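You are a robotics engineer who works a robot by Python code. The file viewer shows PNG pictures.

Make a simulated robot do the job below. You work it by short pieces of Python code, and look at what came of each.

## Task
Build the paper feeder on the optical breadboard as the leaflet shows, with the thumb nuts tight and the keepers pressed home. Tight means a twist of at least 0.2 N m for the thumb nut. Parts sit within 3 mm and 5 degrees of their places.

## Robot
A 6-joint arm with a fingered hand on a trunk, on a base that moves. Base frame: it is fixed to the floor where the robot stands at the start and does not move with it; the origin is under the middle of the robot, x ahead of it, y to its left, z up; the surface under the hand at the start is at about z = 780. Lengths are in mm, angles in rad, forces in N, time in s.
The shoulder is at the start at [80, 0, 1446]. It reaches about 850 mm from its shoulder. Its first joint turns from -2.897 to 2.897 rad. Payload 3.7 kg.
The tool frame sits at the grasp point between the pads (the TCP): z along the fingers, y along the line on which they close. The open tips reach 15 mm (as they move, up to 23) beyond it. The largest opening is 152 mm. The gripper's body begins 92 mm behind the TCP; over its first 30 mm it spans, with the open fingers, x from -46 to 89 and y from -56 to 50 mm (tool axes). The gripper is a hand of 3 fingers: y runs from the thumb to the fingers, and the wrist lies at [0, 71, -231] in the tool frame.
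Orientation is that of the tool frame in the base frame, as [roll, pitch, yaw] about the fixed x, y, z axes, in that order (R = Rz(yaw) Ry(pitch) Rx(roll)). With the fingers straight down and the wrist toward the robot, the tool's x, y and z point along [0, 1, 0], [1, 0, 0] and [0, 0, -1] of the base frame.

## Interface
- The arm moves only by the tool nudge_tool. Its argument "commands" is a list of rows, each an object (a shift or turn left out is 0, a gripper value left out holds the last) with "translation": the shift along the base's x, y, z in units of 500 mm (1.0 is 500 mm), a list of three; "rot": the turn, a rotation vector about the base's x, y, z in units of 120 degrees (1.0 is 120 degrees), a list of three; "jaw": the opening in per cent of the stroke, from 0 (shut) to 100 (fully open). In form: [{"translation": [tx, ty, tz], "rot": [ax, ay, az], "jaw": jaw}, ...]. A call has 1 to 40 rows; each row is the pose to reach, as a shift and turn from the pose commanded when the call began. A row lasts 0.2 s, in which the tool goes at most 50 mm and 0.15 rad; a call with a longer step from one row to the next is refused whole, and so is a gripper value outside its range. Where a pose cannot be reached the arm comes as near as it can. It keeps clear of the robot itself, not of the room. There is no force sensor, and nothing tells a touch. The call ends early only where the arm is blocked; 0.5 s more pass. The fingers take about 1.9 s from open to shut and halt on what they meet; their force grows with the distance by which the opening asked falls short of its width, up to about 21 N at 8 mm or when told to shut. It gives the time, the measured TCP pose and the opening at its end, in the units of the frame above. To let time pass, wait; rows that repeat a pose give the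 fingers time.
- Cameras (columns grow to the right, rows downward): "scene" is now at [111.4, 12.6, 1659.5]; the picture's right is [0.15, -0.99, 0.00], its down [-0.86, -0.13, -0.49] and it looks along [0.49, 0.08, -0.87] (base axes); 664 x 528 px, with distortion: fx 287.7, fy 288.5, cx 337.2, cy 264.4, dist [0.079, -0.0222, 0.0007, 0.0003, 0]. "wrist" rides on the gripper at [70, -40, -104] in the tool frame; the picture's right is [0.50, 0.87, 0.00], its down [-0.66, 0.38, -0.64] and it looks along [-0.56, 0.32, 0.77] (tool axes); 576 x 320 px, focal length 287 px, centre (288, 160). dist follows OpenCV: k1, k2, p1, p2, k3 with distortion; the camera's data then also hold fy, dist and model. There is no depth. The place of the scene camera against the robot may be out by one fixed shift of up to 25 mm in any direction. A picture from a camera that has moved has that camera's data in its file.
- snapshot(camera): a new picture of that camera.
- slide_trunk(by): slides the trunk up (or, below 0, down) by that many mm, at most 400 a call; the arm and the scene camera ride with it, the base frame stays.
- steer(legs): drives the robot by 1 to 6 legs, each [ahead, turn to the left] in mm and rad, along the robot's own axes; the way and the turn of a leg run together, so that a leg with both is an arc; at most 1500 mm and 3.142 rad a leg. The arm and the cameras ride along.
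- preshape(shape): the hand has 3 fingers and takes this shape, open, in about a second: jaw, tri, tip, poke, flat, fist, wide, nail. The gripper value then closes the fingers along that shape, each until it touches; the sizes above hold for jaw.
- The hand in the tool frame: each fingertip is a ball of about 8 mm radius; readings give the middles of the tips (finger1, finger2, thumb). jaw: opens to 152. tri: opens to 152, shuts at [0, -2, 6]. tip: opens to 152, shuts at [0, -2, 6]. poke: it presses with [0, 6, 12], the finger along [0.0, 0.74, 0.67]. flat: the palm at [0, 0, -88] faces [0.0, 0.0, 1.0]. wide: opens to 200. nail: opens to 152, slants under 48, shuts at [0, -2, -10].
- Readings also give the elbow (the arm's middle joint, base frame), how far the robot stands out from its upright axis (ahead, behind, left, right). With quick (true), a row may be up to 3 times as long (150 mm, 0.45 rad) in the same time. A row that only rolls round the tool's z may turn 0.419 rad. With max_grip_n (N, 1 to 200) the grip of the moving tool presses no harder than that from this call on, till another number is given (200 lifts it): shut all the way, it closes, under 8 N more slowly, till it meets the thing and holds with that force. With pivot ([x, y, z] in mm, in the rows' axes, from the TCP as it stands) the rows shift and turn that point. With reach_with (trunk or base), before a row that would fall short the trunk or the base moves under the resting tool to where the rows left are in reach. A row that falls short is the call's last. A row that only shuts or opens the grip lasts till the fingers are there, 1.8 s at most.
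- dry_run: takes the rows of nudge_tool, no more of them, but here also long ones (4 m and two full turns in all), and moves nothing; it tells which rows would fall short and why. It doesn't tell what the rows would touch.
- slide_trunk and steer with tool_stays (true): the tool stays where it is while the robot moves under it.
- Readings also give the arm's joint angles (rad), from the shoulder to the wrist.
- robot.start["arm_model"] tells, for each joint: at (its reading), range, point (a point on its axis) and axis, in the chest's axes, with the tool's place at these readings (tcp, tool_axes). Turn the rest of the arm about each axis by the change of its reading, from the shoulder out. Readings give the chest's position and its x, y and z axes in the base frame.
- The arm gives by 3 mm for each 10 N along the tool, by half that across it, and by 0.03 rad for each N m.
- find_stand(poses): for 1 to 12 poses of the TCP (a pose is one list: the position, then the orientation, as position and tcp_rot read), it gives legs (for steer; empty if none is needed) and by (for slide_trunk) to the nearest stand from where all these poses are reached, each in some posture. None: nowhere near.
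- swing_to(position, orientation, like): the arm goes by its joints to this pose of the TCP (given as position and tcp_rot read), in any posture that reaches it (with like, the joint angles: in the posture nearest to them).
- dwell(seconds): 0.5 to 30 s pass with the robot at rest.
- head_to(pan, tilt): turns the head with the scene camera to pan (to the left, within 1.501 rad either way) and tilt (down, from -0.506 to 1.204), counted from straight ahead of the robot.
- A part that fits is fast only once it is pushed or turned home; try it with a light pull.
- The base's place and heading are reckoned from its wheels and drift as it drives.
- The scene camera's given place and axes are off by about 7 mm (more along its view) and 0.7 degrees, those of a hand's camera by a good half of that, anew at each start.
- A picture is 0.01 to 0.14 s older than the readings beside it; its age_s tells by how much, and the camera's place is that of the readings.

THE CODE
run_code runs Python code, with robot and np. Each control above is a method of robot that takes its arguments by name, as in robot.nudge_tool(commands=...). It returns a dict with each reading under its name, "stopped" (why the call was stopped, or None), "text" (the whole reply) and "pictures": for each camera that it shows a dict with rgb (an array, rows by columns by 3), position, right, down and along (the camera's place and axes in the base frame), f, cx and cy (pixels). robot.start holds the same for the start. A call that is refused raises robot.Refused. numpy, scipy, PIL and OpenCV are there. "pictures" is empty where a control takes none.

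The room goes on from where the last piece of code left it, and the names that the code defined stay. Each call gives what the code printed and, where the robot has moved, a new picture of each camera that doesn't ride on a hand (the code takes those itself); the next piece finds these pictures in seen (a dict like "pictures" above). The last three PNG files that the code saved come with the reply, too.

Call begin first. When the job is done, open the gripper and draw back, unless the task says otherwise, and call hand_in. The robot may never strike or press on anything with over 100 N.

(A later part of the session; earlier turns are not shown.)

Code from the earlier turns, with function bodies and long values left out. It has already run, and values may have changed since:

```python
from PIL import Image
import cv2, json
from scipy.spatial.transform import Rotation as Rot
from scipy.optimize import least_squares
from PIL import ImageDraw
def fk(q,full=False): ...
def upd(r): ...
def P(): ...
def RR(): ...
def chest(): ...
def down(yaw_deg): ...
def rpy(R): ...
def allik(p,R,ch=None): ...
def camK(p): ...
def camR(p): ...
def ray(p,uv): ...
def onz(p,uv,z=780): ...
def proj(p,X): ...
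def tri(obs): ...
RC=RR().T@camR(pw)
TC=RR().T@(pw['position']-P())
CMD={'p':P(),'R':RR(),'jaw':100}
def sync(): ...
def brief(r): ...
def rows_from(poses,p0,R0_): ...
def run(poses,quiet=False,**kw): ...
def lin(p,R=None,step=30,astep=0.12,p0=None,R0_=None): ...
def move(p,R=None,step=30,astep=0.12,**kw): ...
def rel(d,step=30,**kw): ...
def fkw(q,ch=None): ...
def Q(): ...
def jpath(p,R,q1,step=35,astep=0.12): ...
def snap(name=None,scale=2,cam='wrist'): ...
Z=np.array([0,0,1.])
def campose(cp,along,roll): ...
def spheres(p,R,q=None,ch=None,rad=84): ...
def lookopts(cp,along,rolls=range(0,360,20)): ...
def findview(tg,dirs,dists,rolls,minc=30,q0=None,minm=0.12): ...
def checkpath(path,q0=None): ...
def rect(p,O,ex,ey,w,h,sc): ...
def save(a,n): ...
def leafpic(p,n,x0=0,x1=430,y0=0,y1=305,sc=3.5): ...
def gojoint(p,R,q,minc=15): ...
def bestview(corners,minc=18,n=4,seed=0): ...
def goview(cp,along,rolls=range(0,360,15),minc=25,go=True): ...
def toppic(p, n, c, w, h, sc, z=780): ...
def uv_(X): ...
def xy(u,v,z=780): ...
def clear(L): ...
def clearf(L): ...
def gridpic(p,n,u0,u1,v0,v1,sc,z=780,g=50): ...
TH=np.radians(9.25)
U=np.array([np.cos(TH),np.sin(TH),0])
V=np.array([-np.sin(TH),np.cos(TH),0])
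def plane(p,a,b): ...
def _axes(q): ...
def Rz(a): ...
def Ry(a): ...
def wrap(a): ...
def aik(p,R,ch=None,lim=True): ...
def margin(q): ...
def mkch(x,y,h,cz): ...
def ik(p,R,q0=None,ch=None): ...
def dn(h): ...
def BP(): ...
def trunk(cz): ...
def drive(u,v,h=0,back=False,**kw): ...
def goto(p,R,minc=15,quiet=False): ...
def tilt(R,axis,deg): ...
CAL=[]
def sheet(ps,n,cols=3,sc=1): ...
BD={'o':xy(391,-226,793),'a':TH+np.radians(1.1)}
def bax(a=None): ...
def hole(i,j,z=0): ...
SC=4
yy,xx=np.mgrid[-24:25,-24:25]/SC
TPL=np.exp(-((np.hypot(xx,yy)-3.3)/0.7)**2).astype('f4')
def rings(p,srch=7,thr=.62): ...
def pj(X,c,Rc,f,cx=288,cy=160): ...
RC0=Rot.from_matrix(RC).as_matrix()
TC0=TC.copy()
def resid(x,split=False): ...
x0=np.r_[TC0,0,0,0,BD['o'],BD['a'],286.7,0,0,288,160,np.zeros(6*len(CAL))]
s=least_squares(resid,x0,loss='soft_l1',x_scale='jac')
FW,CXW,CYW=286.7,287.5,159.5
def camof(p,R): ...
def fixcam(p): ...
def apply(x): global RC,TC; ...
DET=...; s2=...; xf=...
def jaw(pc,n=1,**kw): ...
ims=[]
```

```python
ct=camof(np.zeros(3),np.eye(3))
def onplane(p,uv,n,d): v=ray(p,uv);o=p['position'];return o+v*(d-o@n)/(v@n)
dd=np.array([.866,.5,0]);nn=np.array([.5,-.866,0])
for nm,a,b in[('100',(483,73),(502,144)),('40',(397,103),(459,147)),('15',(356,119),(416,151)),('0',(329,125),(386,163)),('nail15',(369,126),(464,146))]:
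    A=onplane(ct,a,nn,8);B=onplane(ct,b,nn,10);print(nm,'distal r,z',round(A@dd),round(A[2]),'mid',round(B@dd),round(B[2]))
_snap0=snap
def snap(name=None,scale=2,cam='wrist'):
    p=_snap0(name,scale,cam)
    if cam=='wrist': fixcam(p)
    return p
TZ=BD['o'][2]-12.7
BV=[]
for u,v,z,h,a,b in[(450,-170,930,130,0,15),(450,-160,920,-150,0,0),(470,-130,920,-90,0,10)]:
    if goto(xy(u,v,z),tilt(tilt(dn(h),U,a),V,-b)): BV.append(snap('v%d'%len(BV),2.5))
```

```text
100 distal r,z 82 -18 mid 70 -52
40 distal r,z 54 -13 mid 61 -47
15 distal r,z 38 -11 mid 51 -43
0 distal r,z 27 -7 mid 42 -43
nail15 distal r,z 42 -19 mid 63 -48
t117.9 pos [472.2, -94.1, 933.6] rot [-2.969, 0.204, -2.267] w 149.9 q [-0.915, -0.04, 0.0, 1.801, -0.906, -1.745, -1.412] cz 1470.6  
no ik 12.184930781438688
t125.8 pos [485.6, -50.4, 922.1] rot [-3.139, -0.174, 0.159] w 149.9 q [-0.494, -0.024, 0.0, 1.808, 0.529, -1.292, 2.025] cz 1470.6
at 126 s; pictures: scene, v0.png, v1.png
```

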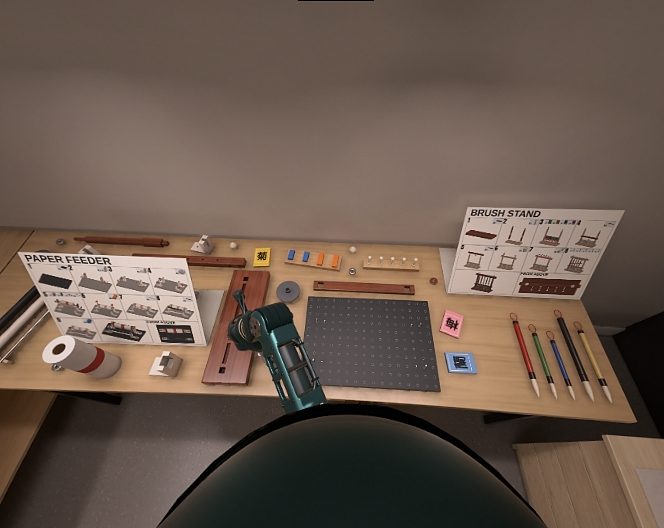

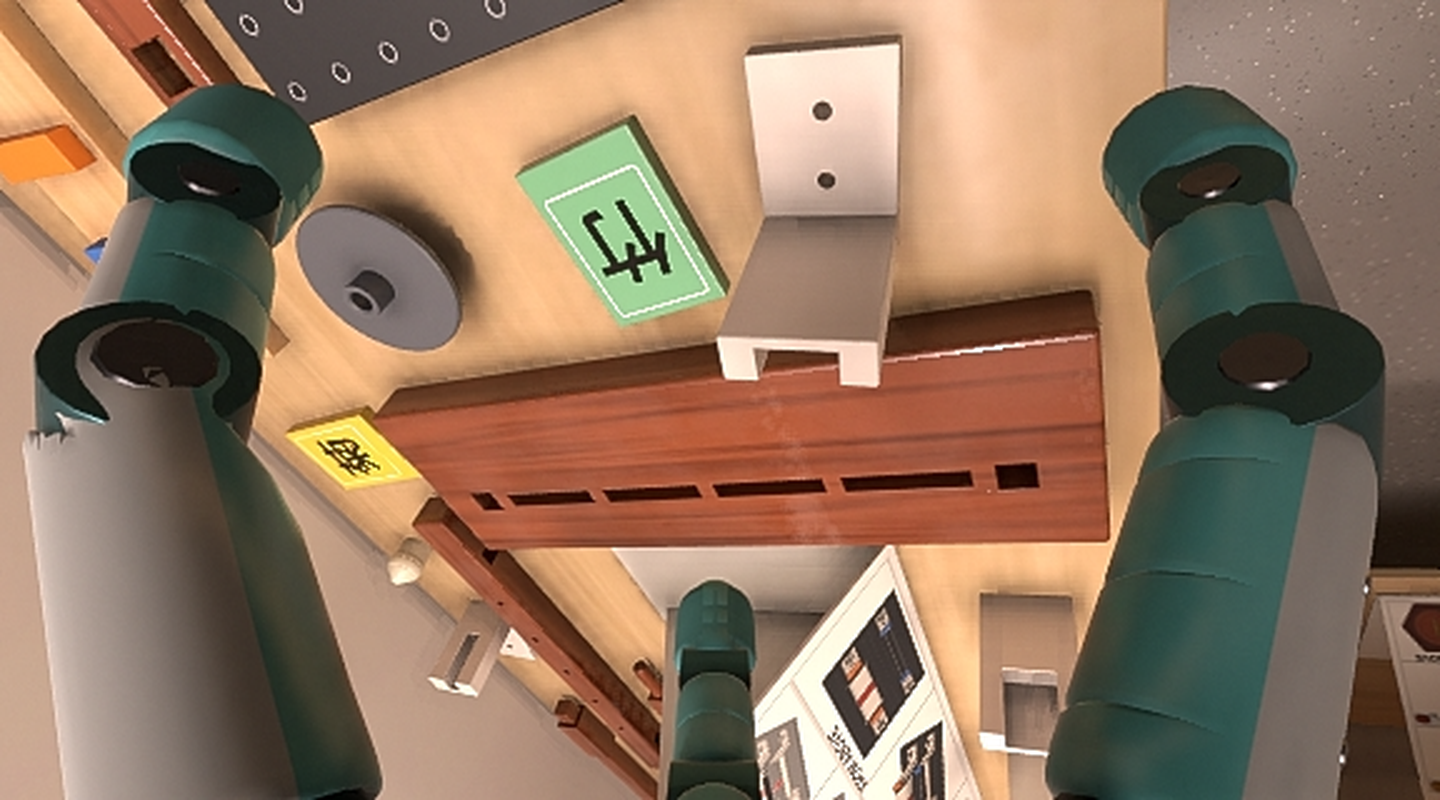

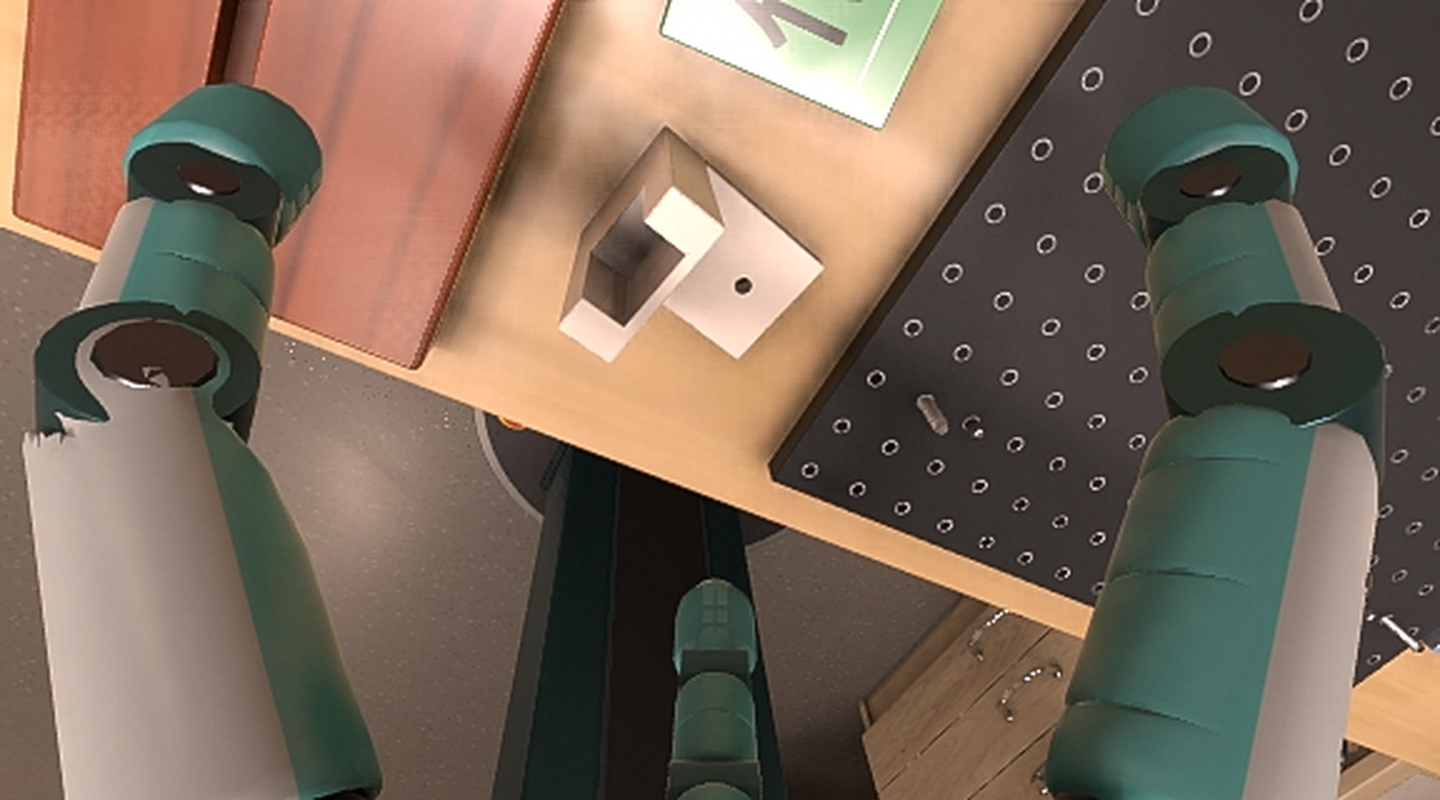

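```python
def refine(p,srch=6,verbose=True):
    # camera pose from the board's rings, with the reading as a weak prior
    for it in range(2):
        d=rings(p,srch if it==0 else 3)
        if len(d)<4:
            if verbose: print('few rings',len(d))
            return p
        X=np.array([hole(i,j) for i,j in d[:,:2]])
        def f(e):
            R=Rot.from_rotvec(e[3:]).as_matrix()@p['tR']
            return np.r_[(pj(X,p['tp']+e[:3]+R@TC,R@RC,FW,CXW,CYW)-d[:,2:]).ravel()/.15,e[:3]/.8,e[3:]/.002]
        s=least_squares(f,np.zeros(6),loss='soft_l1',x_scale='jac');e=s.x
        p['rp']=p['tp']+e[:3];p['rR']=Rot.from_rotvec(e[3:]).as_matrix()@p['tR'];p.update(camof(p['rp'],p['rR']))
    if verbose: print('rings',len(d),'corr',e[:3].round(2),(e[3:]*1e3).round(1))
    return p
def px(uv,sc): return (np.array(uv,float)+.5)/sc-.5
def uvz(X): return np.r_[uv_(X),X[2]]
for p in BV: refine(p)
pts={'f1':((746,55),(823,268)),'f2':((901,44),(738,358)),'h':((822,111),(743,285)),'tb1':((719,337),(724,229)),'tb2':((884,340),(611,363)),'tf1':((722,379),(672,186)),'tf2':((879,386),(559,327)),'p1':((757,379),(645,220)),'p2':((755,347),(686,256)),'p3':((838,352),(625,326)),'p4':((841,385),(582,297))}
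W={}
for k,(a,b) in pts.items():
    W[k],e=tri([(BV[0],px(a,2.5)),(BV[1],px(b,2.5))]);print(k,uvz(W[k]),e)
zf=W['h'][2]
W['h2']=onz(BV[0],px((826,180),2.5),zf);W['j1']=onz(BV[0],px((765,216),2.5),zf);W['j2']=onz(BV[0],px((897,216),2.5),zf)
ex=W['h']-W['h2'];print(np.linalg.norm(ex));ex=(W['f1']+W['f2']-W['j1']-W['j2']);ex[2]=0;ex/=np.linalg.norm(ex);ey=np.cross(Z,ex)
for k,X in W.items(): d=X-W['h'];print(k,np.round([d@ex,d@ey,X[2]],1))
print(onz(BV[1],px((667,126),2.5),TZ)-W['tf1'])
```

```text
rings 5 corr [ 0.11  0.38 -0.32] [0.3 0.6 1.1]
rings 53 corr [-1.02 -0.04 -0.6 ] [-1.7 -1.7  1.6]
f1 [ 472.034 -186.762  789.512] [array([-0.3, -0.1]), array([-0.3,  0.1])]
f2 [ 423.928 -176.967  789.818] [array([-1. , -0.5]), array([-0.8,  0.3])]
h [ 452.295 -162.964  790.575] [array([-0.3, -0.1]), array([-0.3,  0.1])]
tb1 [ 484.046 -128.411  863.029] [array([-0.5, -0.2]), array([-0.6,  0.2])]
tb2 [ 434.708 -119.277  862.152] [array([-1.2, -0.8]), array([-1.3,  0.7])]
tf1 [ 488.177 -111.828  864.278] [array([0.3, 0.2]), array([ 0.5, -0.2])]
tf2 [ 439.272 -102.166  863.3  ] [array([-0.7, -0.5]), array([-0.8,  0.5])]
p1 [ 476.979 -109.725  863.379] [array([-0., -0.]), array([-0.,  0.])]
p2 [ 473.366 -123.144  863.635] [array([-0.3, -0.2]), array([-0.4,  0.2])]
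p3 [ 448.184 -117.753  863.999] [array([-0.5, -0.3]), array([-0.5,  0.3])]
p4 [ 450.537 -104.166  863.709] [array([-0.3, -0.2]), array([-0.4,  0.2])]
25.08622203620988
f1 [ 19.5  24.  789.5]
f2 [ 19.3 -25.1 789.8]
h [  0.    0.  790.6]
tb1 [-40.1  24.4 863. ]
tb2 [-39.4 -25.8 862.2]
tf1 [-57.2  25.2 864.3]
tf2 [-57.1 -24.7 863.3]
p1 [-57.   13.8 863.4]
p2 [-43.2  12.9 863.6]
p3 [-43.5 -12.9 864. ]
p4 [-57.3 -13.2 863.7]
h2 [-25.1  -0.1 790.6]
j1 [-39.1  24.1 790.6]
j2 [-40.  -25.1 790.6]
[  0.36   -0.371 -78.422]
at 126 s; pictures: none, as the robot has not moved
```

```python
from scipy.ndimage import map_coordinates, gaussian_filter
def seg(a,b,ds=2.5,end=1.2):
    a=np.array(a,float);b=np.array(b,float);L=np.linalg.norm(b-a);n=max(2,int(round(L/ds)));t=np.linspace(min(.3,end/L),1-min(.3,end/L),n)[:,None]
    return a+(b-a)*t,np.tile((b-a)/L,(n,1))
def circ(c,r,n=16,ax=2,a0=0,a1=360):
    a=np.radians(np.linspace(a0,a1,n,endpoint=False));X=np.zeros((n,3));T=np.zeros((n,3));i,j=(ax+1)%3,(ax+2)%3
    X[:,i]=r*np.cos(a);X[:,j]=r*np.sin(a);T[:,i]=-np.sin(a);T[:,j]=np.cos(a);return X+np.array(c,float),T
def sil(c,r,z0,z1,cam,n=8,ax=2):
    i,j=(ax+1)%3,(ax+2)%3;d=np.array([cam[i]-c[i],cam[j]-c[j]]);D=max(np.linalg.norm(d),r*1.001);a0=np.arctan2(d[1],d[0]);b=np.arccos(r/D);o=[]
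    for a in(a0+b,a0-b):
        X=np.zeros((n,3));X[:,i]=c[i]+r*np.cos(a);X[:,j]=c[j]+r*np.sin(a);X[:,ax]=z0+(z1-z0)*np.linspace(.08,.92,n);T=np.zeros((n,3));T[:,ax]=1;o.append((X,T))
    return o
def segn(a,b,n):
    a=np.array(a,float);b=np.array(b,float);L=np.linalg.norm(b-a);t=np.linspace(.12 if n<6 else .05,.88 if n<6 else .95,n)[:,None];return a+(b-a)*t,np.tile((b-a)/max(L,1e-6),(n,1))
def m_bracket(D,cam):
    a,b,c,w,t,H,pw,px_,pd=[D[k] for k in'xa xb xc w t H pw px pd'.split()];E=[]
    for s in(1,-1):
        y=s*w;yp=s*pw
        E+=[segn((a,y,t),(b,y,t),16),segn((a,y,0),(c,y,0),16),segn((a,y,0),(a,y,t),2),segn((b,y,t),(b,y,H),16),segn((c,y,0),(c,y,H),16),segn((b,y,H),(c,y,H),5),segn((c,y,H),(c,yp,H),3),segn((c,yp,H),(px_,yp,H),4),segn((c,yp,H),(c,yp,H-pd),8)]
    E+=[segn((a,w,t),(a,-w,t),14),segn((a,w,0),(a,-w,0),10),segn((b,w,t),(b,-w,t),12),segn((b,w,H),(b,-w,H),14),segn((px_,pw,H),(px_,-pw,H),7),segn((c,w,0),(c,-w,0),10),circ((0,0,t),D['r1'],20),circ((-25,0,t),D['r2'],20)]
    occ=[('box',(b,-w,0),(a,w,t)),('box',(c,-w,0),(b,w,H-pd)),('box',(px_,-w,0),(b,w,H)),('box',(c,pw,0),(b,w,H)),('box',(c,-w,0),(b,-pw,H))]
    return E,occ
def occluded(X,cam,occ,eps=.15):
    d=cam-X;bad=np.zeros(len(X),bool)
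    for o in occ:
        if o[0]=='box':
            lo=np.array(o[1])+eps;hi=np.array(o[2])-eps
            with np.errstate(all='ignore'): t1=(lo-X)/d;t2=(hi-X)/d
            tn=np.minimum(t1,t2).max(1);tf=np.maximum(t1,t2).min(1);bad|=(tf>np.maximum(tn,0))&(tn<1)
        else:
            _,c,r,z0,z1,ax=o;i,j=(ax+1)%3,(ax+2)%3;r=r-eps;p=X[:,[i,j]]-[c[i],c[j]];q=d[:,[i,j]]
            A=(q*q).sum(1)+1e-12;B=(p*q).sum(1);Dd=B*B-A*((p*p).sum(1)-r*r);s=np.sqrt(np.maximum(Dd,0))
            with np.errstate(all='ignore'): u1=(z0+eps-X[:,ax])/d[:,ax];u2=(z1-eps-X[:,ax])/d[:,ax]
            tn=np.maximum((-B-s)/A,np.minimum(u1,u2));tf=np.minimum((-B+s)/A,np.maximum(u1,u2));bad|=(Dd>0)&(tf>np.maximum(tn,0))&(tn<1)
    return bad
def fingerchain(tip):
    r=np.hypot(tip[0],tip[1]);d=np.array([tip[0],tip[1],0])/r
    if tip[2]>-3: rd=np.interp(r,[6,20,38,84],[27,38,54,82]);zd=np.interp(r,[6,20,38,84],[-7,-11,-13,-18]);rm=np.interp(r,[6,20,38,84],[42,51,61,70]);zm=np.interp(r,[6,20,38,84],[-43,-43,-47,-52])
    else: rd=r+22;zd=-19;rm=r+43;zm=-48
    return [(np.array(tip,float),10),(d*rd+[0,0,zd],11),(d*rm+[0,0,zm],13),(d*32+[0,0,-105],17)]
def fingermask(p):
    if 'fm' in p: return p['fm']
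    m=np.zeros((320,576),np.uint8);ct=camof(np.zeros(3),np.eye(3));dep=np.full((320,576),1e4,'f4')
    for tip in p['tips']:
        ch=fingerchain(tip)
        for (a,ra),(b,rb) in zip(ch[:-1],ch[1:]):
            for t in np.linspace(0,1,12):
                c=a+(b-a)*t;z=(c-TC)@RC[:,2];uv=proj(ct,c)[0];m[:]=0
                cv2.circle(m,(int(uv[0]),int(uv[1])),int((ra+(rb-ra)*t)*FW/z)+2,1,-1);dep[m>0]=np.minimum(dep[m>0],z)
    p['fm']=dep;return dep
def mpts(model,D,o,R,p):
    cam=R.T@(p['position']-o);E,occ=model(D,cam);X=np.vstack([e[0] for e in E]);T=np.vstack([e[1] for e in E]);return X,T,cam,occ
def pjw(p,Xw):
    if 'dist' in p: return proj(p,Xw)
    return pj(Xw,p['position'],camR(p),p['f'],p['cx'],p['cy'])
def visible(model,D,o,R,p):
    X,T,cam,occ=mpts(model,D,o,R,p);Xw=X@R.T+o;uv=pjw(p,Xw);h,w=p['rgb'].shape[:2];dep=(Xw-p['position'])@p['along']
    ok=~occluded(X,cam,occ)&(uv[:,0]>3)&(uv[:,0]<w-4)&(uv[:,1]>3)&(uv[:,1]<h-4)&(dep>5)
    if 'dist' not in p:
        iu=np.clip(uv.round().astype(int),0,[w-1,h-1]);ok&=fingermask(p)[iu[:,1],iu[:,0]]>dep
    t=pjw(p,Xw+T@R.T*.1)-uv;t/=np.linalg.norm(t,axis=1)[:,None]+1e-9
    return ok,uv,t
def fit(model,D,o,R,pics,dof='xya',dims=(),srch=(6,4,2.5,1.5),prior=None,thr=5,verbose=True):
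    # dof letters: x y z shifts (world), a = turn about world z, p,q = turns about world x,y
    o=np.array(o,float);D=dict(D);idx=['xyzpqa'.index(c) for c in dof];o0,R0_=o.copy(),R.copy()
    for s in srch:
        obs=[]
        for p in pics:
            if 'g' not in p: p['g']=gaussian_filter(p['rgb'].astype('f4'),(.5,.5,0))
            ok,uv,t=visible(model,D,o,R,p);n=np.c_[-t[:,1],t[:,0]];ss=np.arange(-s-.75,s+.76,.25);k=np.where(ok)[0]
            if not len(k): continue
            pr=0
            for dt in(-1,0,1):
                Q_=uv[k,None]+n[k,None]*ss[None,:,None]+t[k,None]*dt
                pr=pr+np.stack([map_coordinates(p['g'][...,c],[Q_[...,1],Q_[...,0]],order=3 if s<2 else 1,mode='nearest') for c in range(3)],-1)/3
            g=np.linalg.norm(pr[:,4:]-pr[:,:-4],axis=2)/1.73;sg=ss[2:-2]
            pk=(g[:,1:-1]>=g[:,:-2])&(g[:,1:-1]>g[:,2:]);sc=np.where(pk,g[:,1:-1]*np.exp(-(sg[1:-1]/s)**2*.8),0);j=sc.argmax(1)+1;ar=np.arange(len(k));gm=g[ar,j]
            sub=(g[ar,j-1]-g[ar,j+1])/(2*(g[ar,j-1]+g[ar,j+1]-2*gm)-1e-9)*.25;good=(sc.max(1)>0)&(gm>thr)
            k=k[good];obs.append((p,k,uv[k]+n[k]*(sg[j]+sub)[good,None],n[k],np.minimum(1,gm[good]/25)**.5))
        def unpack(x):
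            e=np.zeros(6);e[idx]=x[:len(idx)];D2=dict(D)
            for kk,v in zip(dims,x[len(idx):]): D2[kk]=D[kk]+v
            return o+e[:3],Rot.from_rotvec(e[3:]/50).as_matrix()@R,D2
        def f(x):
            o2,R2,D2=unpack(x);out=[]
            for p,k,tg,n,w in obs:
                X=mpts(model,D2,o2,R2,p)[0][k];out.append(((pjw(p,X@R2.T+o2)-tg)*n).sum(1)*w)
            out.append(x*.02)
            if prior is not None: out.append(np.r_[o2-o0,Rot.from_matrix(R2@R0_.T).as_rotvec()*50]*prior)
            return np.concatenate(out)
        r=least_squares(f,np.zeros(len(idx)+len(dims)),loss='cauchy',f_scale=max(.3,s/4));o,R,D=unpack(r.x)
    if verbose: print('fit n',[len(b[1]) for b in obs],'med',round(float(np.median(np.abs(r.fun))),2),'uvz',uvz(o).round(2),'yaw',round(hd(R),2),'zax',(R[:,2]).round(4),{k:round(float(D[k]),2) for k in dims})
    return o,R,D
def hd(R,c=0): return float(np.degrees(wrap(np.arctan2(R[1,c],R[0,c])-TH)))
def over(p,items,sc=5,pad=25,size=None,pts=None):
    allp=[]
    for model,D,o,R in items: ok,uv,t=visible(model,D,o,R,p);allp.append(uv[ok])
    uv=np.vstack(allp) if allp else np.zeros((0,2));pu=pjw(p,np.atleast_2d(pts)) if pts is not None else np.zeros((0,2));al=np.vstack([uv,pu]);c=(al.min(0)+al.max(0))/2
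    half=(al.max(0)-al.min(0)).max()/2+pad if size is None else size/2;x0,y0=int(c[0]-half),int(c[1]-half);n=int(2*half);S_=600 if sc is None else sc if sc>50 else int(n*sc)
    im=Image.fromarray(p['rgb']).crop((x0,y0,x0+n,y0+n)).resize((S_,S_),Image.BICUBIC);d=ImageDraw.Draw(im);k=S_/n
    for a in uv: x,y=(a+.5-[x0,y0])*k;d.ellipse([x-1.2,y-1.2,x+1.2,y+1.2],fill=(0,255,0))
    for a in pu: x,y=(a+.5-[x0,y0])*k;d.line([x-5,y,x+5,y],fill=(255,0,255));d.line([x,y-5,x,y+5],fill=(255,0,255))
    return np.array(im)
def show(pics,items,n='o',S_=600,**kw): sheet([over(p,items,S_,**kw) for p in pics],n,cols=min(3,len(pics)))
DW=dict(xa=19.5,xb=-39.5,xc=-57.2,w=25,t=8,H=81.5,pw=13.2,px=-43.3,pd=35,r1=3.3,r2=3)
oB=W['h']-Z*8;RB=np.c_[ex,ey,Z]
if goto(xy(455,-185,905),tilt(dn(-60),V,-5)): BV.append(refine(snap()))
oB,RB,DW=fit(m_bracket,DW,oB,RB,BV,'xyza',dims='xa xb xc w t H pw px r1 r2'.split(),srch=(3,2,1.5,1.5))
show(BV,[(m_bracket,DW,oB,RB)],pad=8)
```

```text
t127.0 pos [477.6, -106.9, 907.5] rot [3.1, -0.078, 0.684] w 149.9 q [-0.302, 0.019, 0.0, 1.721, 0.672, -1.754, 1.485] cz 1470.6  
rings 91 corr [-0.06  0.48 -1.05] [ 0.4 -1.8 -0.4]
fit n [222, 198, 114] med 0.15 uvz [ 452.22 -163.11  781.28] yaw -101.43 zax [0. 0. 1.] {'xa': 19.27, 'xb': -39.92, 'xc': -57.33, 'w': 24.76, 't': 8.97, 'H': 82.16, 'pw': 13.3, 'px': -43.5, 'r1': 3.15, 'r2': 3.1}
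at 127 s; pictures: scene, o.png
```

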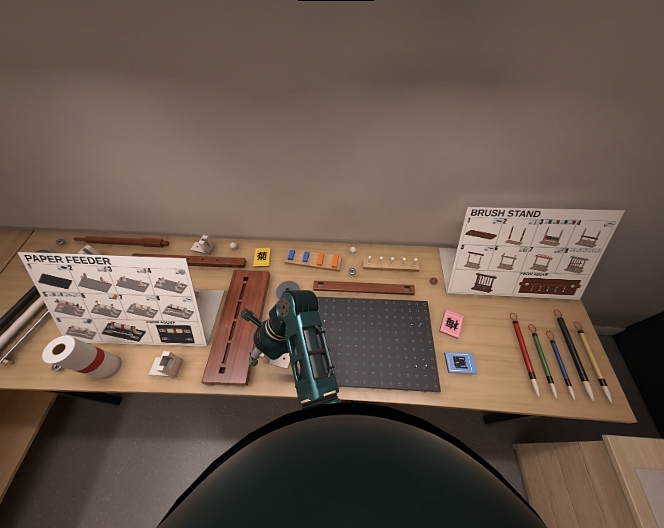

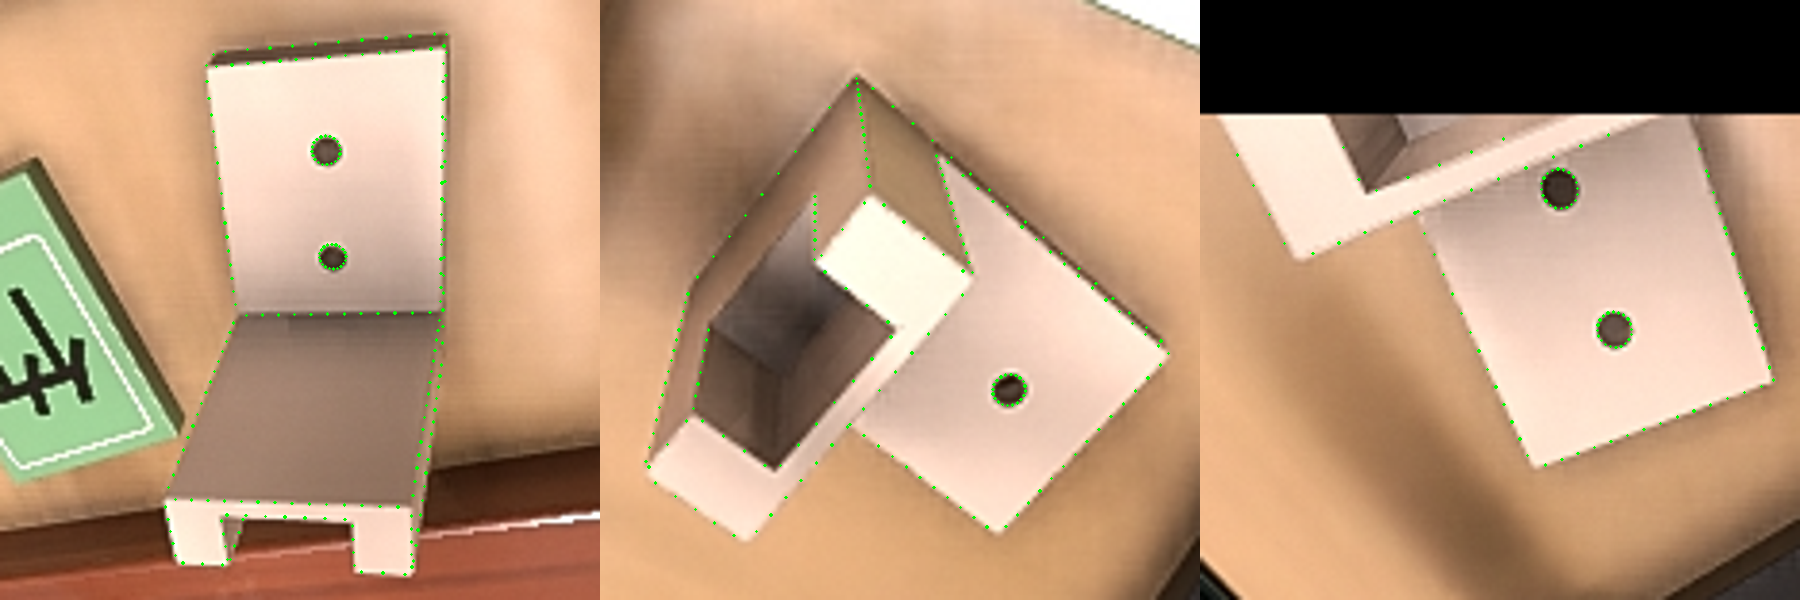

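```python
TZ=781.5
def m_stud(D,cam):
    E=sil((0,0,0),D['r'],3,D['h']-1,cam,8)+[circ((0,0,D['h']),D['r'],16)]+sil((-25,0,0),D['rp'],2,D['hp']-1,cam,4)+[circ((-25,0,D['hp']),D['rp'],12)]
    return E,[]
for p in CAL: refine(p,verbose=False)
def site(i,j):
    e1,e2=bax();x=-e2 if j<8 else e2
    return hole(i,j),np.c_[x,np.cross(Z,x),Z]
o,R=site(2,1)
ps=[CAL[k] for k in(0,1,2,4,5,6)]
sheet([over(p,[(m_stud,dict(r=3,h=24,rp=2.8,hp=8),o,R)],400,pad=10) for p in ps],'o')
o,R=site(7,14)
ps=[CAL[k] for k in(3,5,6,9,11)]
sheet([over(p,[(m_stud,dict(r=3,h=24,rp=2.8,hp=8),o,R)],400,pad=10) for p in ps],'o2')
```

```text
Traceback (most recent call last):
  File "code29", line 15, in <module>
    sheet([over(p,[(m_stud,dict(r=3,h=24,rp=2.8,hp=8),o,R)],400,pad=10) for p in ps],'o2')
           ~~~~^^^^^^^^^^^^^^^^^^^^^^^^^^^^^^^^^^^^^^^^^^^^^^^^^^^^^^^^
  File "code28", line 99, in over
    uv=np.vstack(allp) if allp else np.zeros((0,2));pu=pjw(p,np.atleast_2d(pts)) if pts is not None else np.zeros((0,2));al=np.vstack([uv,pu]);c=(al.min(0)+al.max(0))/2
                                                                                                                                                  ~~~~~~^^^
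ValueError: zero-size array to reduction operation minimum which has no identity
at 127 s; pictures: o.png
```

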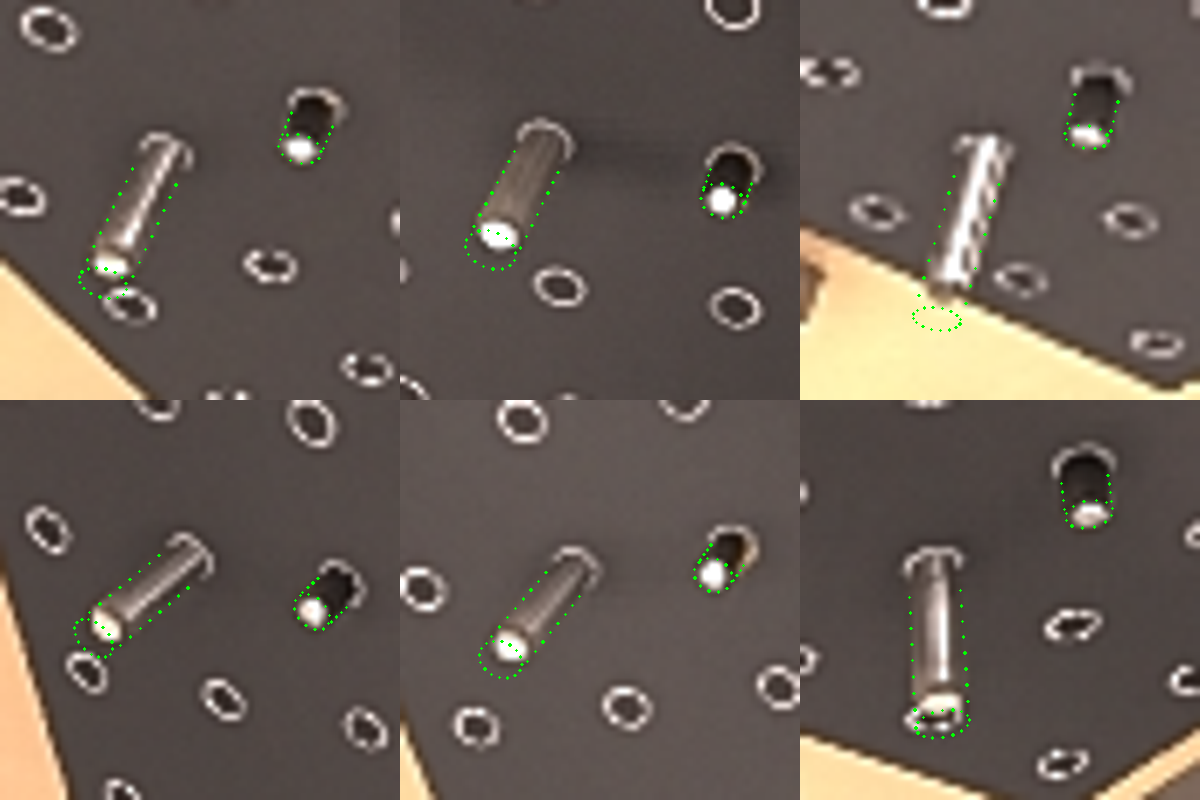

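```python
def mg(p,R,ch=None):
    b=aik(p,R,ch,lim=False)
    b=[q for q in b if q[5]<0]
    return round(float(margin(b[0])),2) if b else -9
def grasp_br(o,R,D,flip=False,depth=12):
    t=D['xb']-D['xc'];r=(t+16)/1.5
    x=D['xb']+8-r      # thumb on the back face
    y=-R[:,0];Rg=np.c_[np.cross(y,-Z),y,-Z]
    return o+R@np.array([x,0,D['H']-depth+6]),Rg
pg,Rg=grasp_br(oB,RB,DW);print(uvz(pg),hd(Rg,1))
print([mg(pg+Z*h,Rg) for h in(0,20,40,60,80)])
for ij in[(7,14),(7,1),(2,14),(2,1)]:
    p_,R_=grasp_br(*site(*ij),DW);print(ij,uvz(p_),[mg(p_+Z*h,R_) for h in(0,20,40,60,80)])
c,C=chest()
for du in(-30,-60):
    ch=(c+C[:,0]*du+Z*9,C);print(du,[mg(pg+Z*h,Rg,ch) for h in(0,20,40,60,80)],[mg(grasp_br(*site(7,14),DW)[0]+Z*h,dn(91),ch) for h in(0,20,40,60)])
```

```text
[ 462.953 -109.99   857.439] 78.57347592258826
[0.06, -0.03, -0.11, -0.18, -0.25]
(7, 14) [ 575.902 -521.872  874.712] [0.68, 0.61, 0.55, 0.49, 0.43]
(7, 1) [ 571.879 -305.295  874.712] [0.42, 0.36, 0.3, 0.24, 0.19]
(2, 14) [ 450.924 -524.193  874.712] [0.65, 0.59, 0.53, 0.47, 0.41]
(2, 1) [ 446.9   -307.617  874.712] [0.31, 0.26, 0.2, 0.14, 0.08]
-30 [0.21, 0.1, 0.0, -0.08, -0.16] [0.75, 0.68, 0.61, 0.55]
-60 [-9, 0.23, 0.1, 0.01, -0.08] [0.57, 0.75, 0.67, 0.6]
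at 127 s; pictures: none, as the robot has not moved
```

```python
def locboard(ps,srch=11):
    for it in range(3):
        ds=[rings(fixcam(p),srch if it==0 else 4) for p in ps]
        def f(x):
            e1,e2=bax(x[3]);out=[]
            for k,(p,d) in enumerate(zip(ps,ds)):
                e=x[4+6*k:10+6*k];R=Rot.from_rotvec(e[3:]).as_matrix()@p['tR']
                X=x[:3]+d[:,:1]*25*e1+d[:,1:2]*25*e2
                out+=[(pj(X,p['tp']+e[:3]+R@TC,R@RC,FW,CXW,CYW)-d[:,2:]).ravel()/.2,e[:3]/.6,e[3:]/.0015]
            return np.concatenate(out+[[(x[2]-798.5)/.3]])
        s=least_squares(f,np.r_[BD['o'],BD['a'],np.zeros(6*len(ps))],loss='soft_l1',x_scale='jac')
        c0=hole(5,7.5);a0=BD['a'];BD['o']=s.x[:3];BD['a']=s.x[3]
        if it==0: print('board shift',(uvz(hole(5,7.5))-uvz(c0)).round(1),round(np.degrees(BD['a']-a0),2),end=' ')
    print('rings',[len(d) for d in ds],'med',round(np.median(np.abs(s.fun))*.2,2))
    for p in ps: refine(p,3,False)
def fwd(d):
    r=upd(robot.steer(legs=[[float(d),0]]));sync();print(uv_(BP()),np.degrees(BP()[2]-TH).round(1),r['stopped'])
rel([0,0,30]);trunk(1477);fwd(-30)
goto(xy(470,-300,930),dn(100));a=snap();locboard([a])
jaw(45)
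print([mg(pg+Z*h,Rg) for h in(0,20,40,60,80)])
goto(pg+Z*38,Rg);b=refine(snap('w'))
oB,RB,_=fit(m_bracket,DW,oB,RB,[b],'xya',srch=(8,5,3,1.5));show([b],[(m_bracket,DW,oB,RB)])
```

```text
t127.6 pos [479.3, -107.3, 935.8] rot [3.097, -0.078, 0.683] w 149.9 q [-0.302, 0.03, 0.0, 1.822, 0.684, -1.838, 1.559] cz 1470.6  
t128.3 pos [476.9, -108.1, 941.6] rot [3.098, -0.077, 0.68] w 149.9 q [-0.304, 0.03, 0.0, 1.831, 0.686, -1.845, 1.566] cz 1473.8  
[  72.73  -350.347] 2.0 None
t136.2 pos [513.5, -220.4, 929.9] rot [3.141, -0.002, -2.803] w 149.9 q [-0.323, 0.096, 0.0, 1.696, -0.719, -1.864, -1.576] cz 1474.3  
board shift [ 0.1  0.7 -0.1] 0.15 rings [69] med 0.04
[0.17, 0.07, -0.02, -0.1, -0.18]
no ik 11.630248599455975
rings 66 corr [ 0.13 -0.05  0.42] [0.  0.7 2. ]
fit n [24] med 0.09 uvz [ 451.42 -163.43  781.28] yaw -101.47 zax [0. 0. 1.] {}
at 138 s; pictures: scene, w.png, o.png
```

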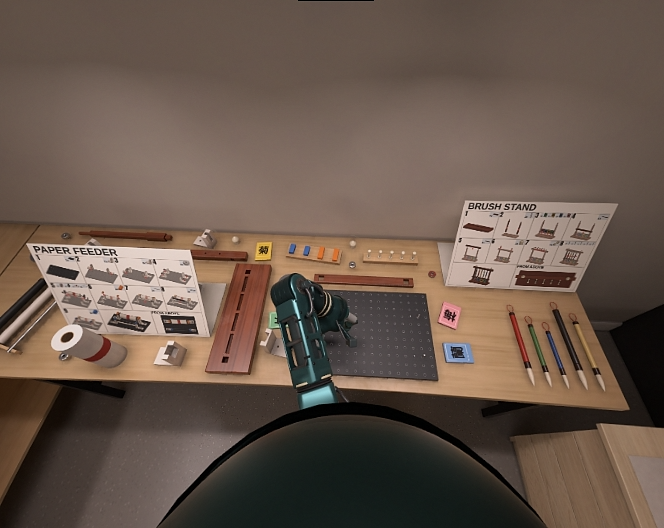

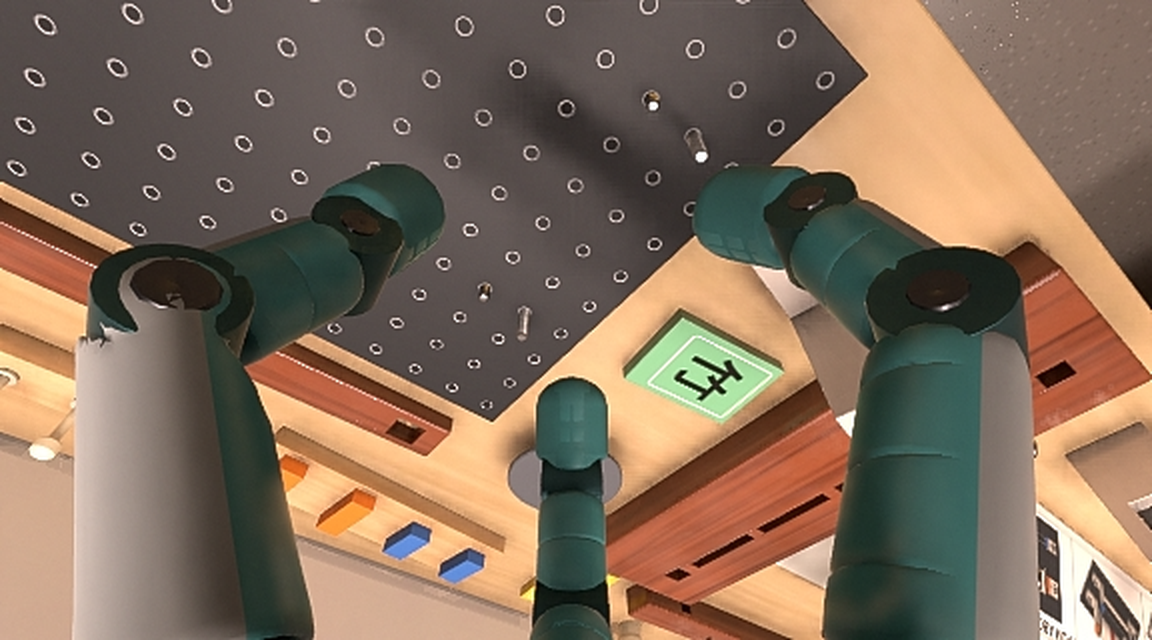

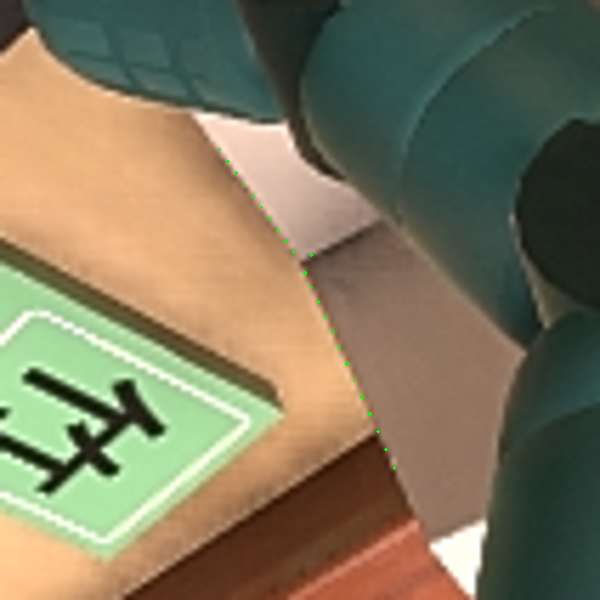

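```python
pg,Rg=grasp_br(oB,RB,DW)
goto(pg+Z*38,tilt(Rg,Z,12));b=refine(snap())
oB,RB,_=fit(m_bracket,DW,oB,RB,[b],'xya',srch=(5,3,1.5))
pg,Rg=grasp_br(oB,RB,DW)
print(checkpath(lin(pg,Rg,8)))
move(pg,Rg,8);b=refine(snap('w'));print(uvz(P()),uvz(pg))
oB,RB,_=fit(m_bracket,DW,oB,RB,[b],'xya',srch=(3,1.5));show([b],[(m_bracket,DW,oB,RB)])
```

```text
t140.1 pos [475.9, -36.8, 896.1] rot [3.141, 0.002, -2.972] w 68.0 q [-0.737, 0.447, 0.0, 1.047, -0.525, -1.967, -0.888] cz 1474.3  
rings 11 corr [-1.33  1.15 -0.63] [-0.1  0.8  0.2]
fit n [186] med 0.18 uvz [ 451.67 -162.31  781.28] yaw -101.35 zax [0. 0. 1.] {}
({'leaf': 118, 'roll': 307, 'table': 61, 'wall': 339}, 0, array([-0.719,  0.559,  0.   ,  0.691, -0.393, -1.832, -0.6  ]))
t141.6 pos [476.9, -33.4, 856.6] rot [-3.138, 0.001, 3.1] w 68.0 q [-0.716, 0.564, 0.0, 0.684, -0.394, -1.833, -0.602] cz 1474.3  
rings 10 corr [-1.96 -0.14  0.36] [-0.7  1.4  3.5]
[ 465.33  -109.624  856.6  ] [ 462.338 -109.177  857.439]
fit n [193] med 0.28 uvz [ 451.71 -162.71  781.28] yaw -101.08 zax [0. 0. 1.] {}
at 142 s; pictures: scene, w.png, o.png
```

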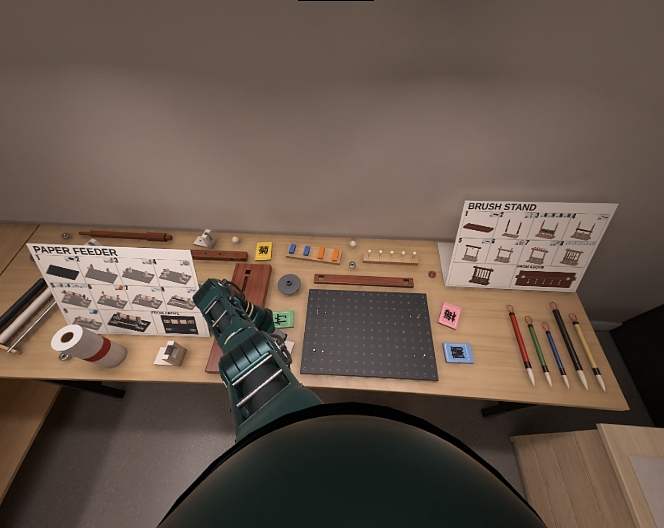

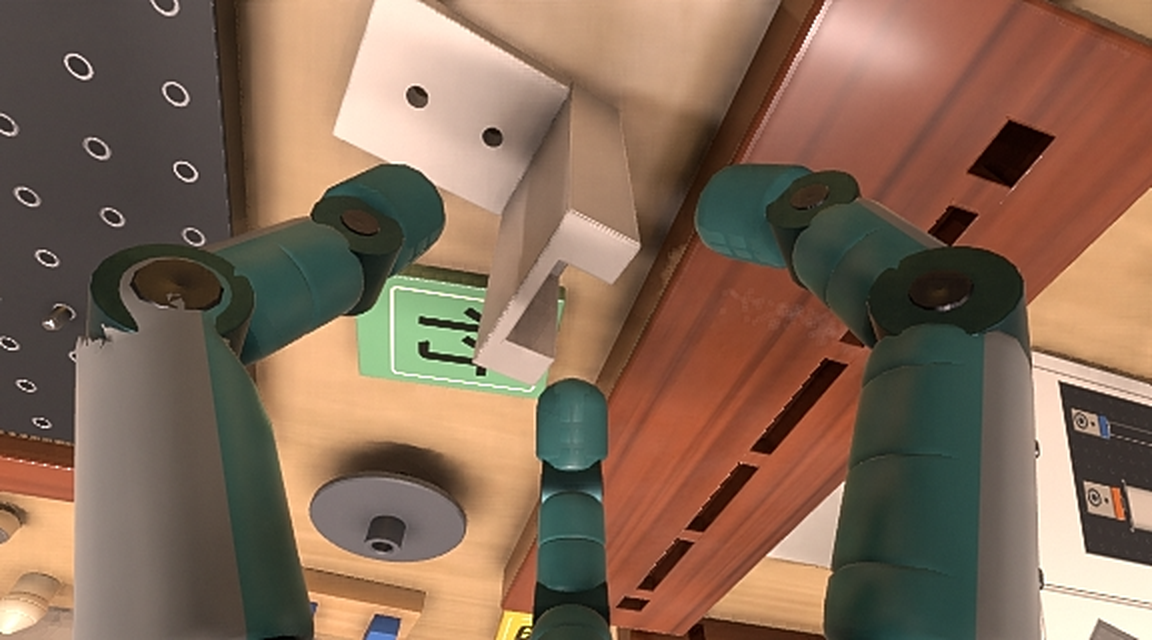

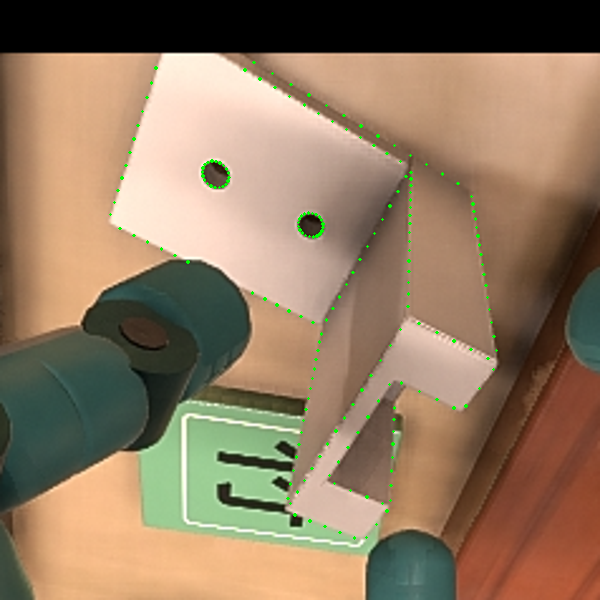

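```python
def cur(p): return (p.get('rp',p['tp']),p.get('rR',p['tR']))
def corr(p,pt,Rt=None,step=8,**kw):
    a,R=cur(p);dR=np.eye(3) if Rt is None else Rt@R.T
    return move(CMD['p']+pt-a,dR@CMD['R'],step,**kw)
def inhand(p,o,R): a,Rt=cur(p);return Rt.T@(o-a),Rt.T@R
def fromhand(p,H): a,Rt=cur(p);return a+Rt@H[0],Rt@H[1]
def toolfor(H,o,R): Rt=R@H[1].T;return o-Rt@H[0],Rt
pg,Rg=grasp_br(oB,RB,DW);corr(b,pg,Rg)
jaw(28);r=jaw(0,3,max_grip_n=200);print(r['width'],r['fingertips'])
b=refine(snap('w'))
o1,R1_,_=fit(m_bracket,DW,oB,RB,[b],'xyzapq',srch=(5,3,1.5,1.5));HB=inhand(b,o1,R1_);print(HB)
show([b],[(m_bracket,DW,o1,R1_)])
```

```text
t142.3 pos [472.0, -34.7, 857.2] rot [3.136, -0.002, 3.11] w 68.0 q [-0.714, 0.545, 0.0, 0.724, -0.396, -1.841, -0.618] cz 1474.3  
20.4 [[7.0, 4.1, 2.8], [5.5, -4.0, -10.0], [-0.3, -17.5, 4.0]]
rings 18 corr [1.21 0.52 0.67] [-0.7  0.3  2. ]
fit n [46] med 0.13 uvz [ 456.06 -162.83  784.45] yaw -90.58 zax [-0.081 -0.097  0.992] {}
(array([ -4.437, -53.431,  73.558]), array([[-0.179, -0.981,  0.08 ],
       [-0.98 ,  0.172, -0.096],
       [ 0.081, -0.096, -0.992]]))
at 145 s; pictures: scene, w.png, o.png
```

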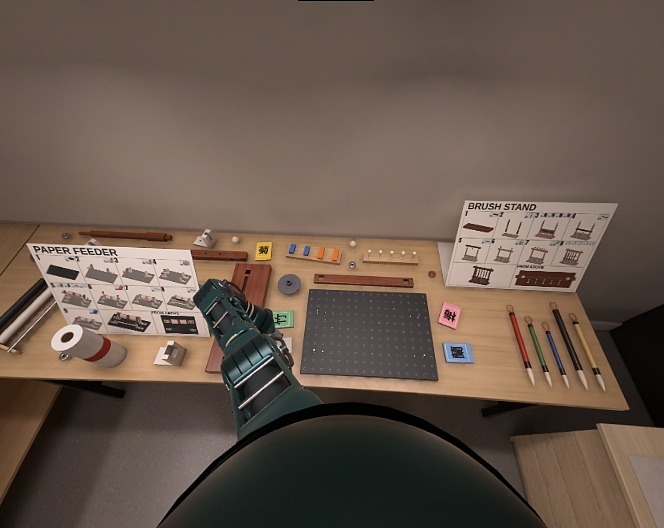

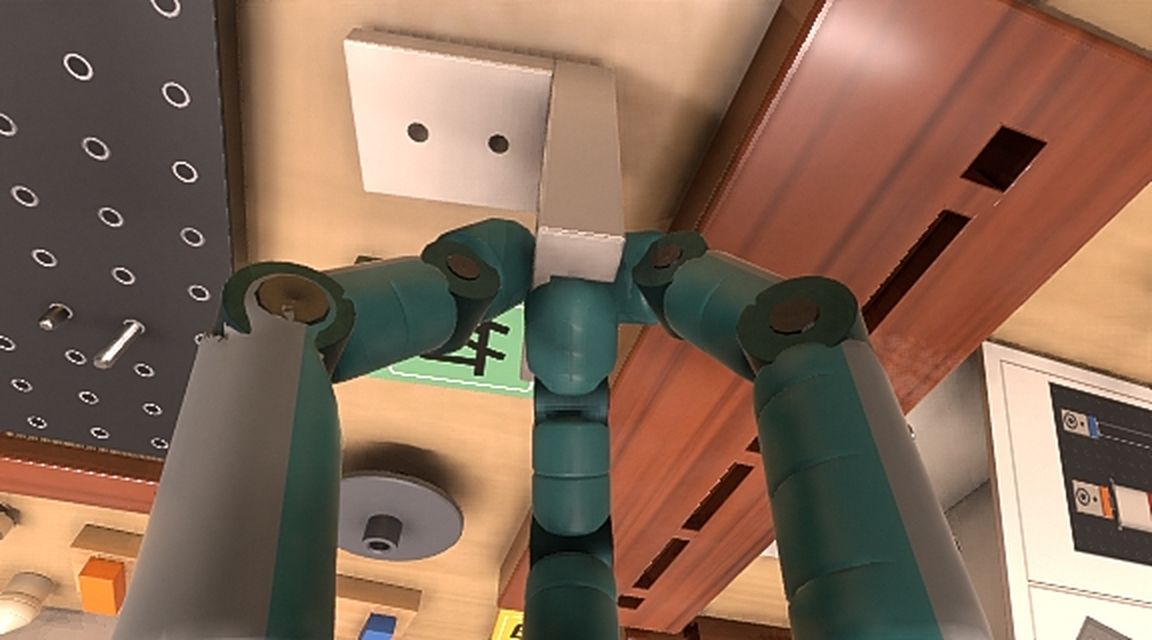

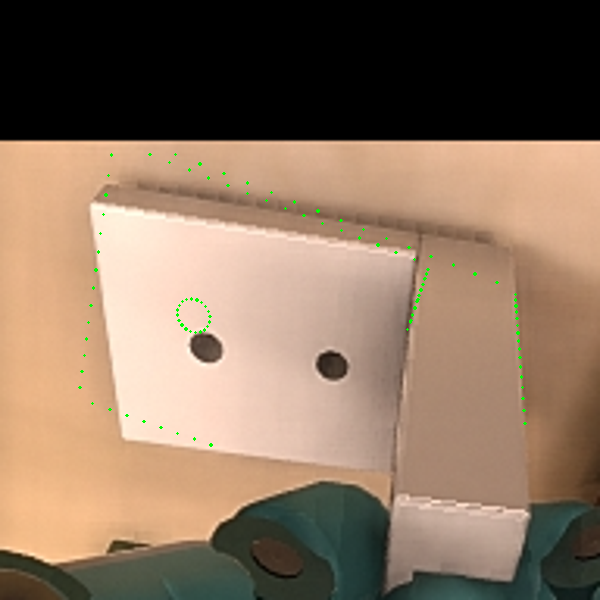

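```python
for pc in(8,16,24,34,50): r=jaw(pc,2);print(r['width'],r['fingertips'])
b=refine(snap('w'))
def guess_br(p,h1,h2,D,z0=None):
    z0=TZ if z0 is None else z0
    A=onz(p,h1,z0+D['t']);B=onz(p,h2,z0+D['t']);x=A-B;print('hole dist',np.linalg.norm(x));x/=np.linalg.norm(x)
    return A-Z*D['t'],np.c_[x,np.cross(Z,x),Z]
oB,RB=guess_br(b,px((418,132),2),px((498,143),2),DW)
oB,RB,_=fit(m_bracket,DW,oB,RB,[b],'xya',srch=(6,4,3,1.5));show([b],[(m_bracket,DW,oB,RB)])
```

```text
17.7 [[7.4, 3.4, 4.2], [7.2, -4.5, -9.0], [-0.1, -17.0, 5.4]]
25.1 [[18.3, 10.2, 5.6], [-20.2, 12.1, 6.7], [0.1, -19.6, 6.0]]
36.2 [[23.4, 13.1, 6.0], [-23.3, 14.1, 6.0], [0.6, -26.2, 6.5]]
51.2 [[28.6, 17.3, 6.0], [-29.0, 17.5, 6.1], [0.3, -34.2, 6.1]]
75.6 [[39.8, 23.1, 6.1], [-39.9, 23.4, 6.1], [-0.2, -45.8, 5.4]]
rings 9 corr [-0.02 -0.36 -0.32] [-0.2 -0.5  1.9]
hole dist 25.05368165114734
fit n [39] med 0.22 uvz [ 461.33 -160.8   781.5 ] yaw -76.87 zax [0. 0. 1.] {}
at 150 s; pictures: scene, w.png, o.png
```

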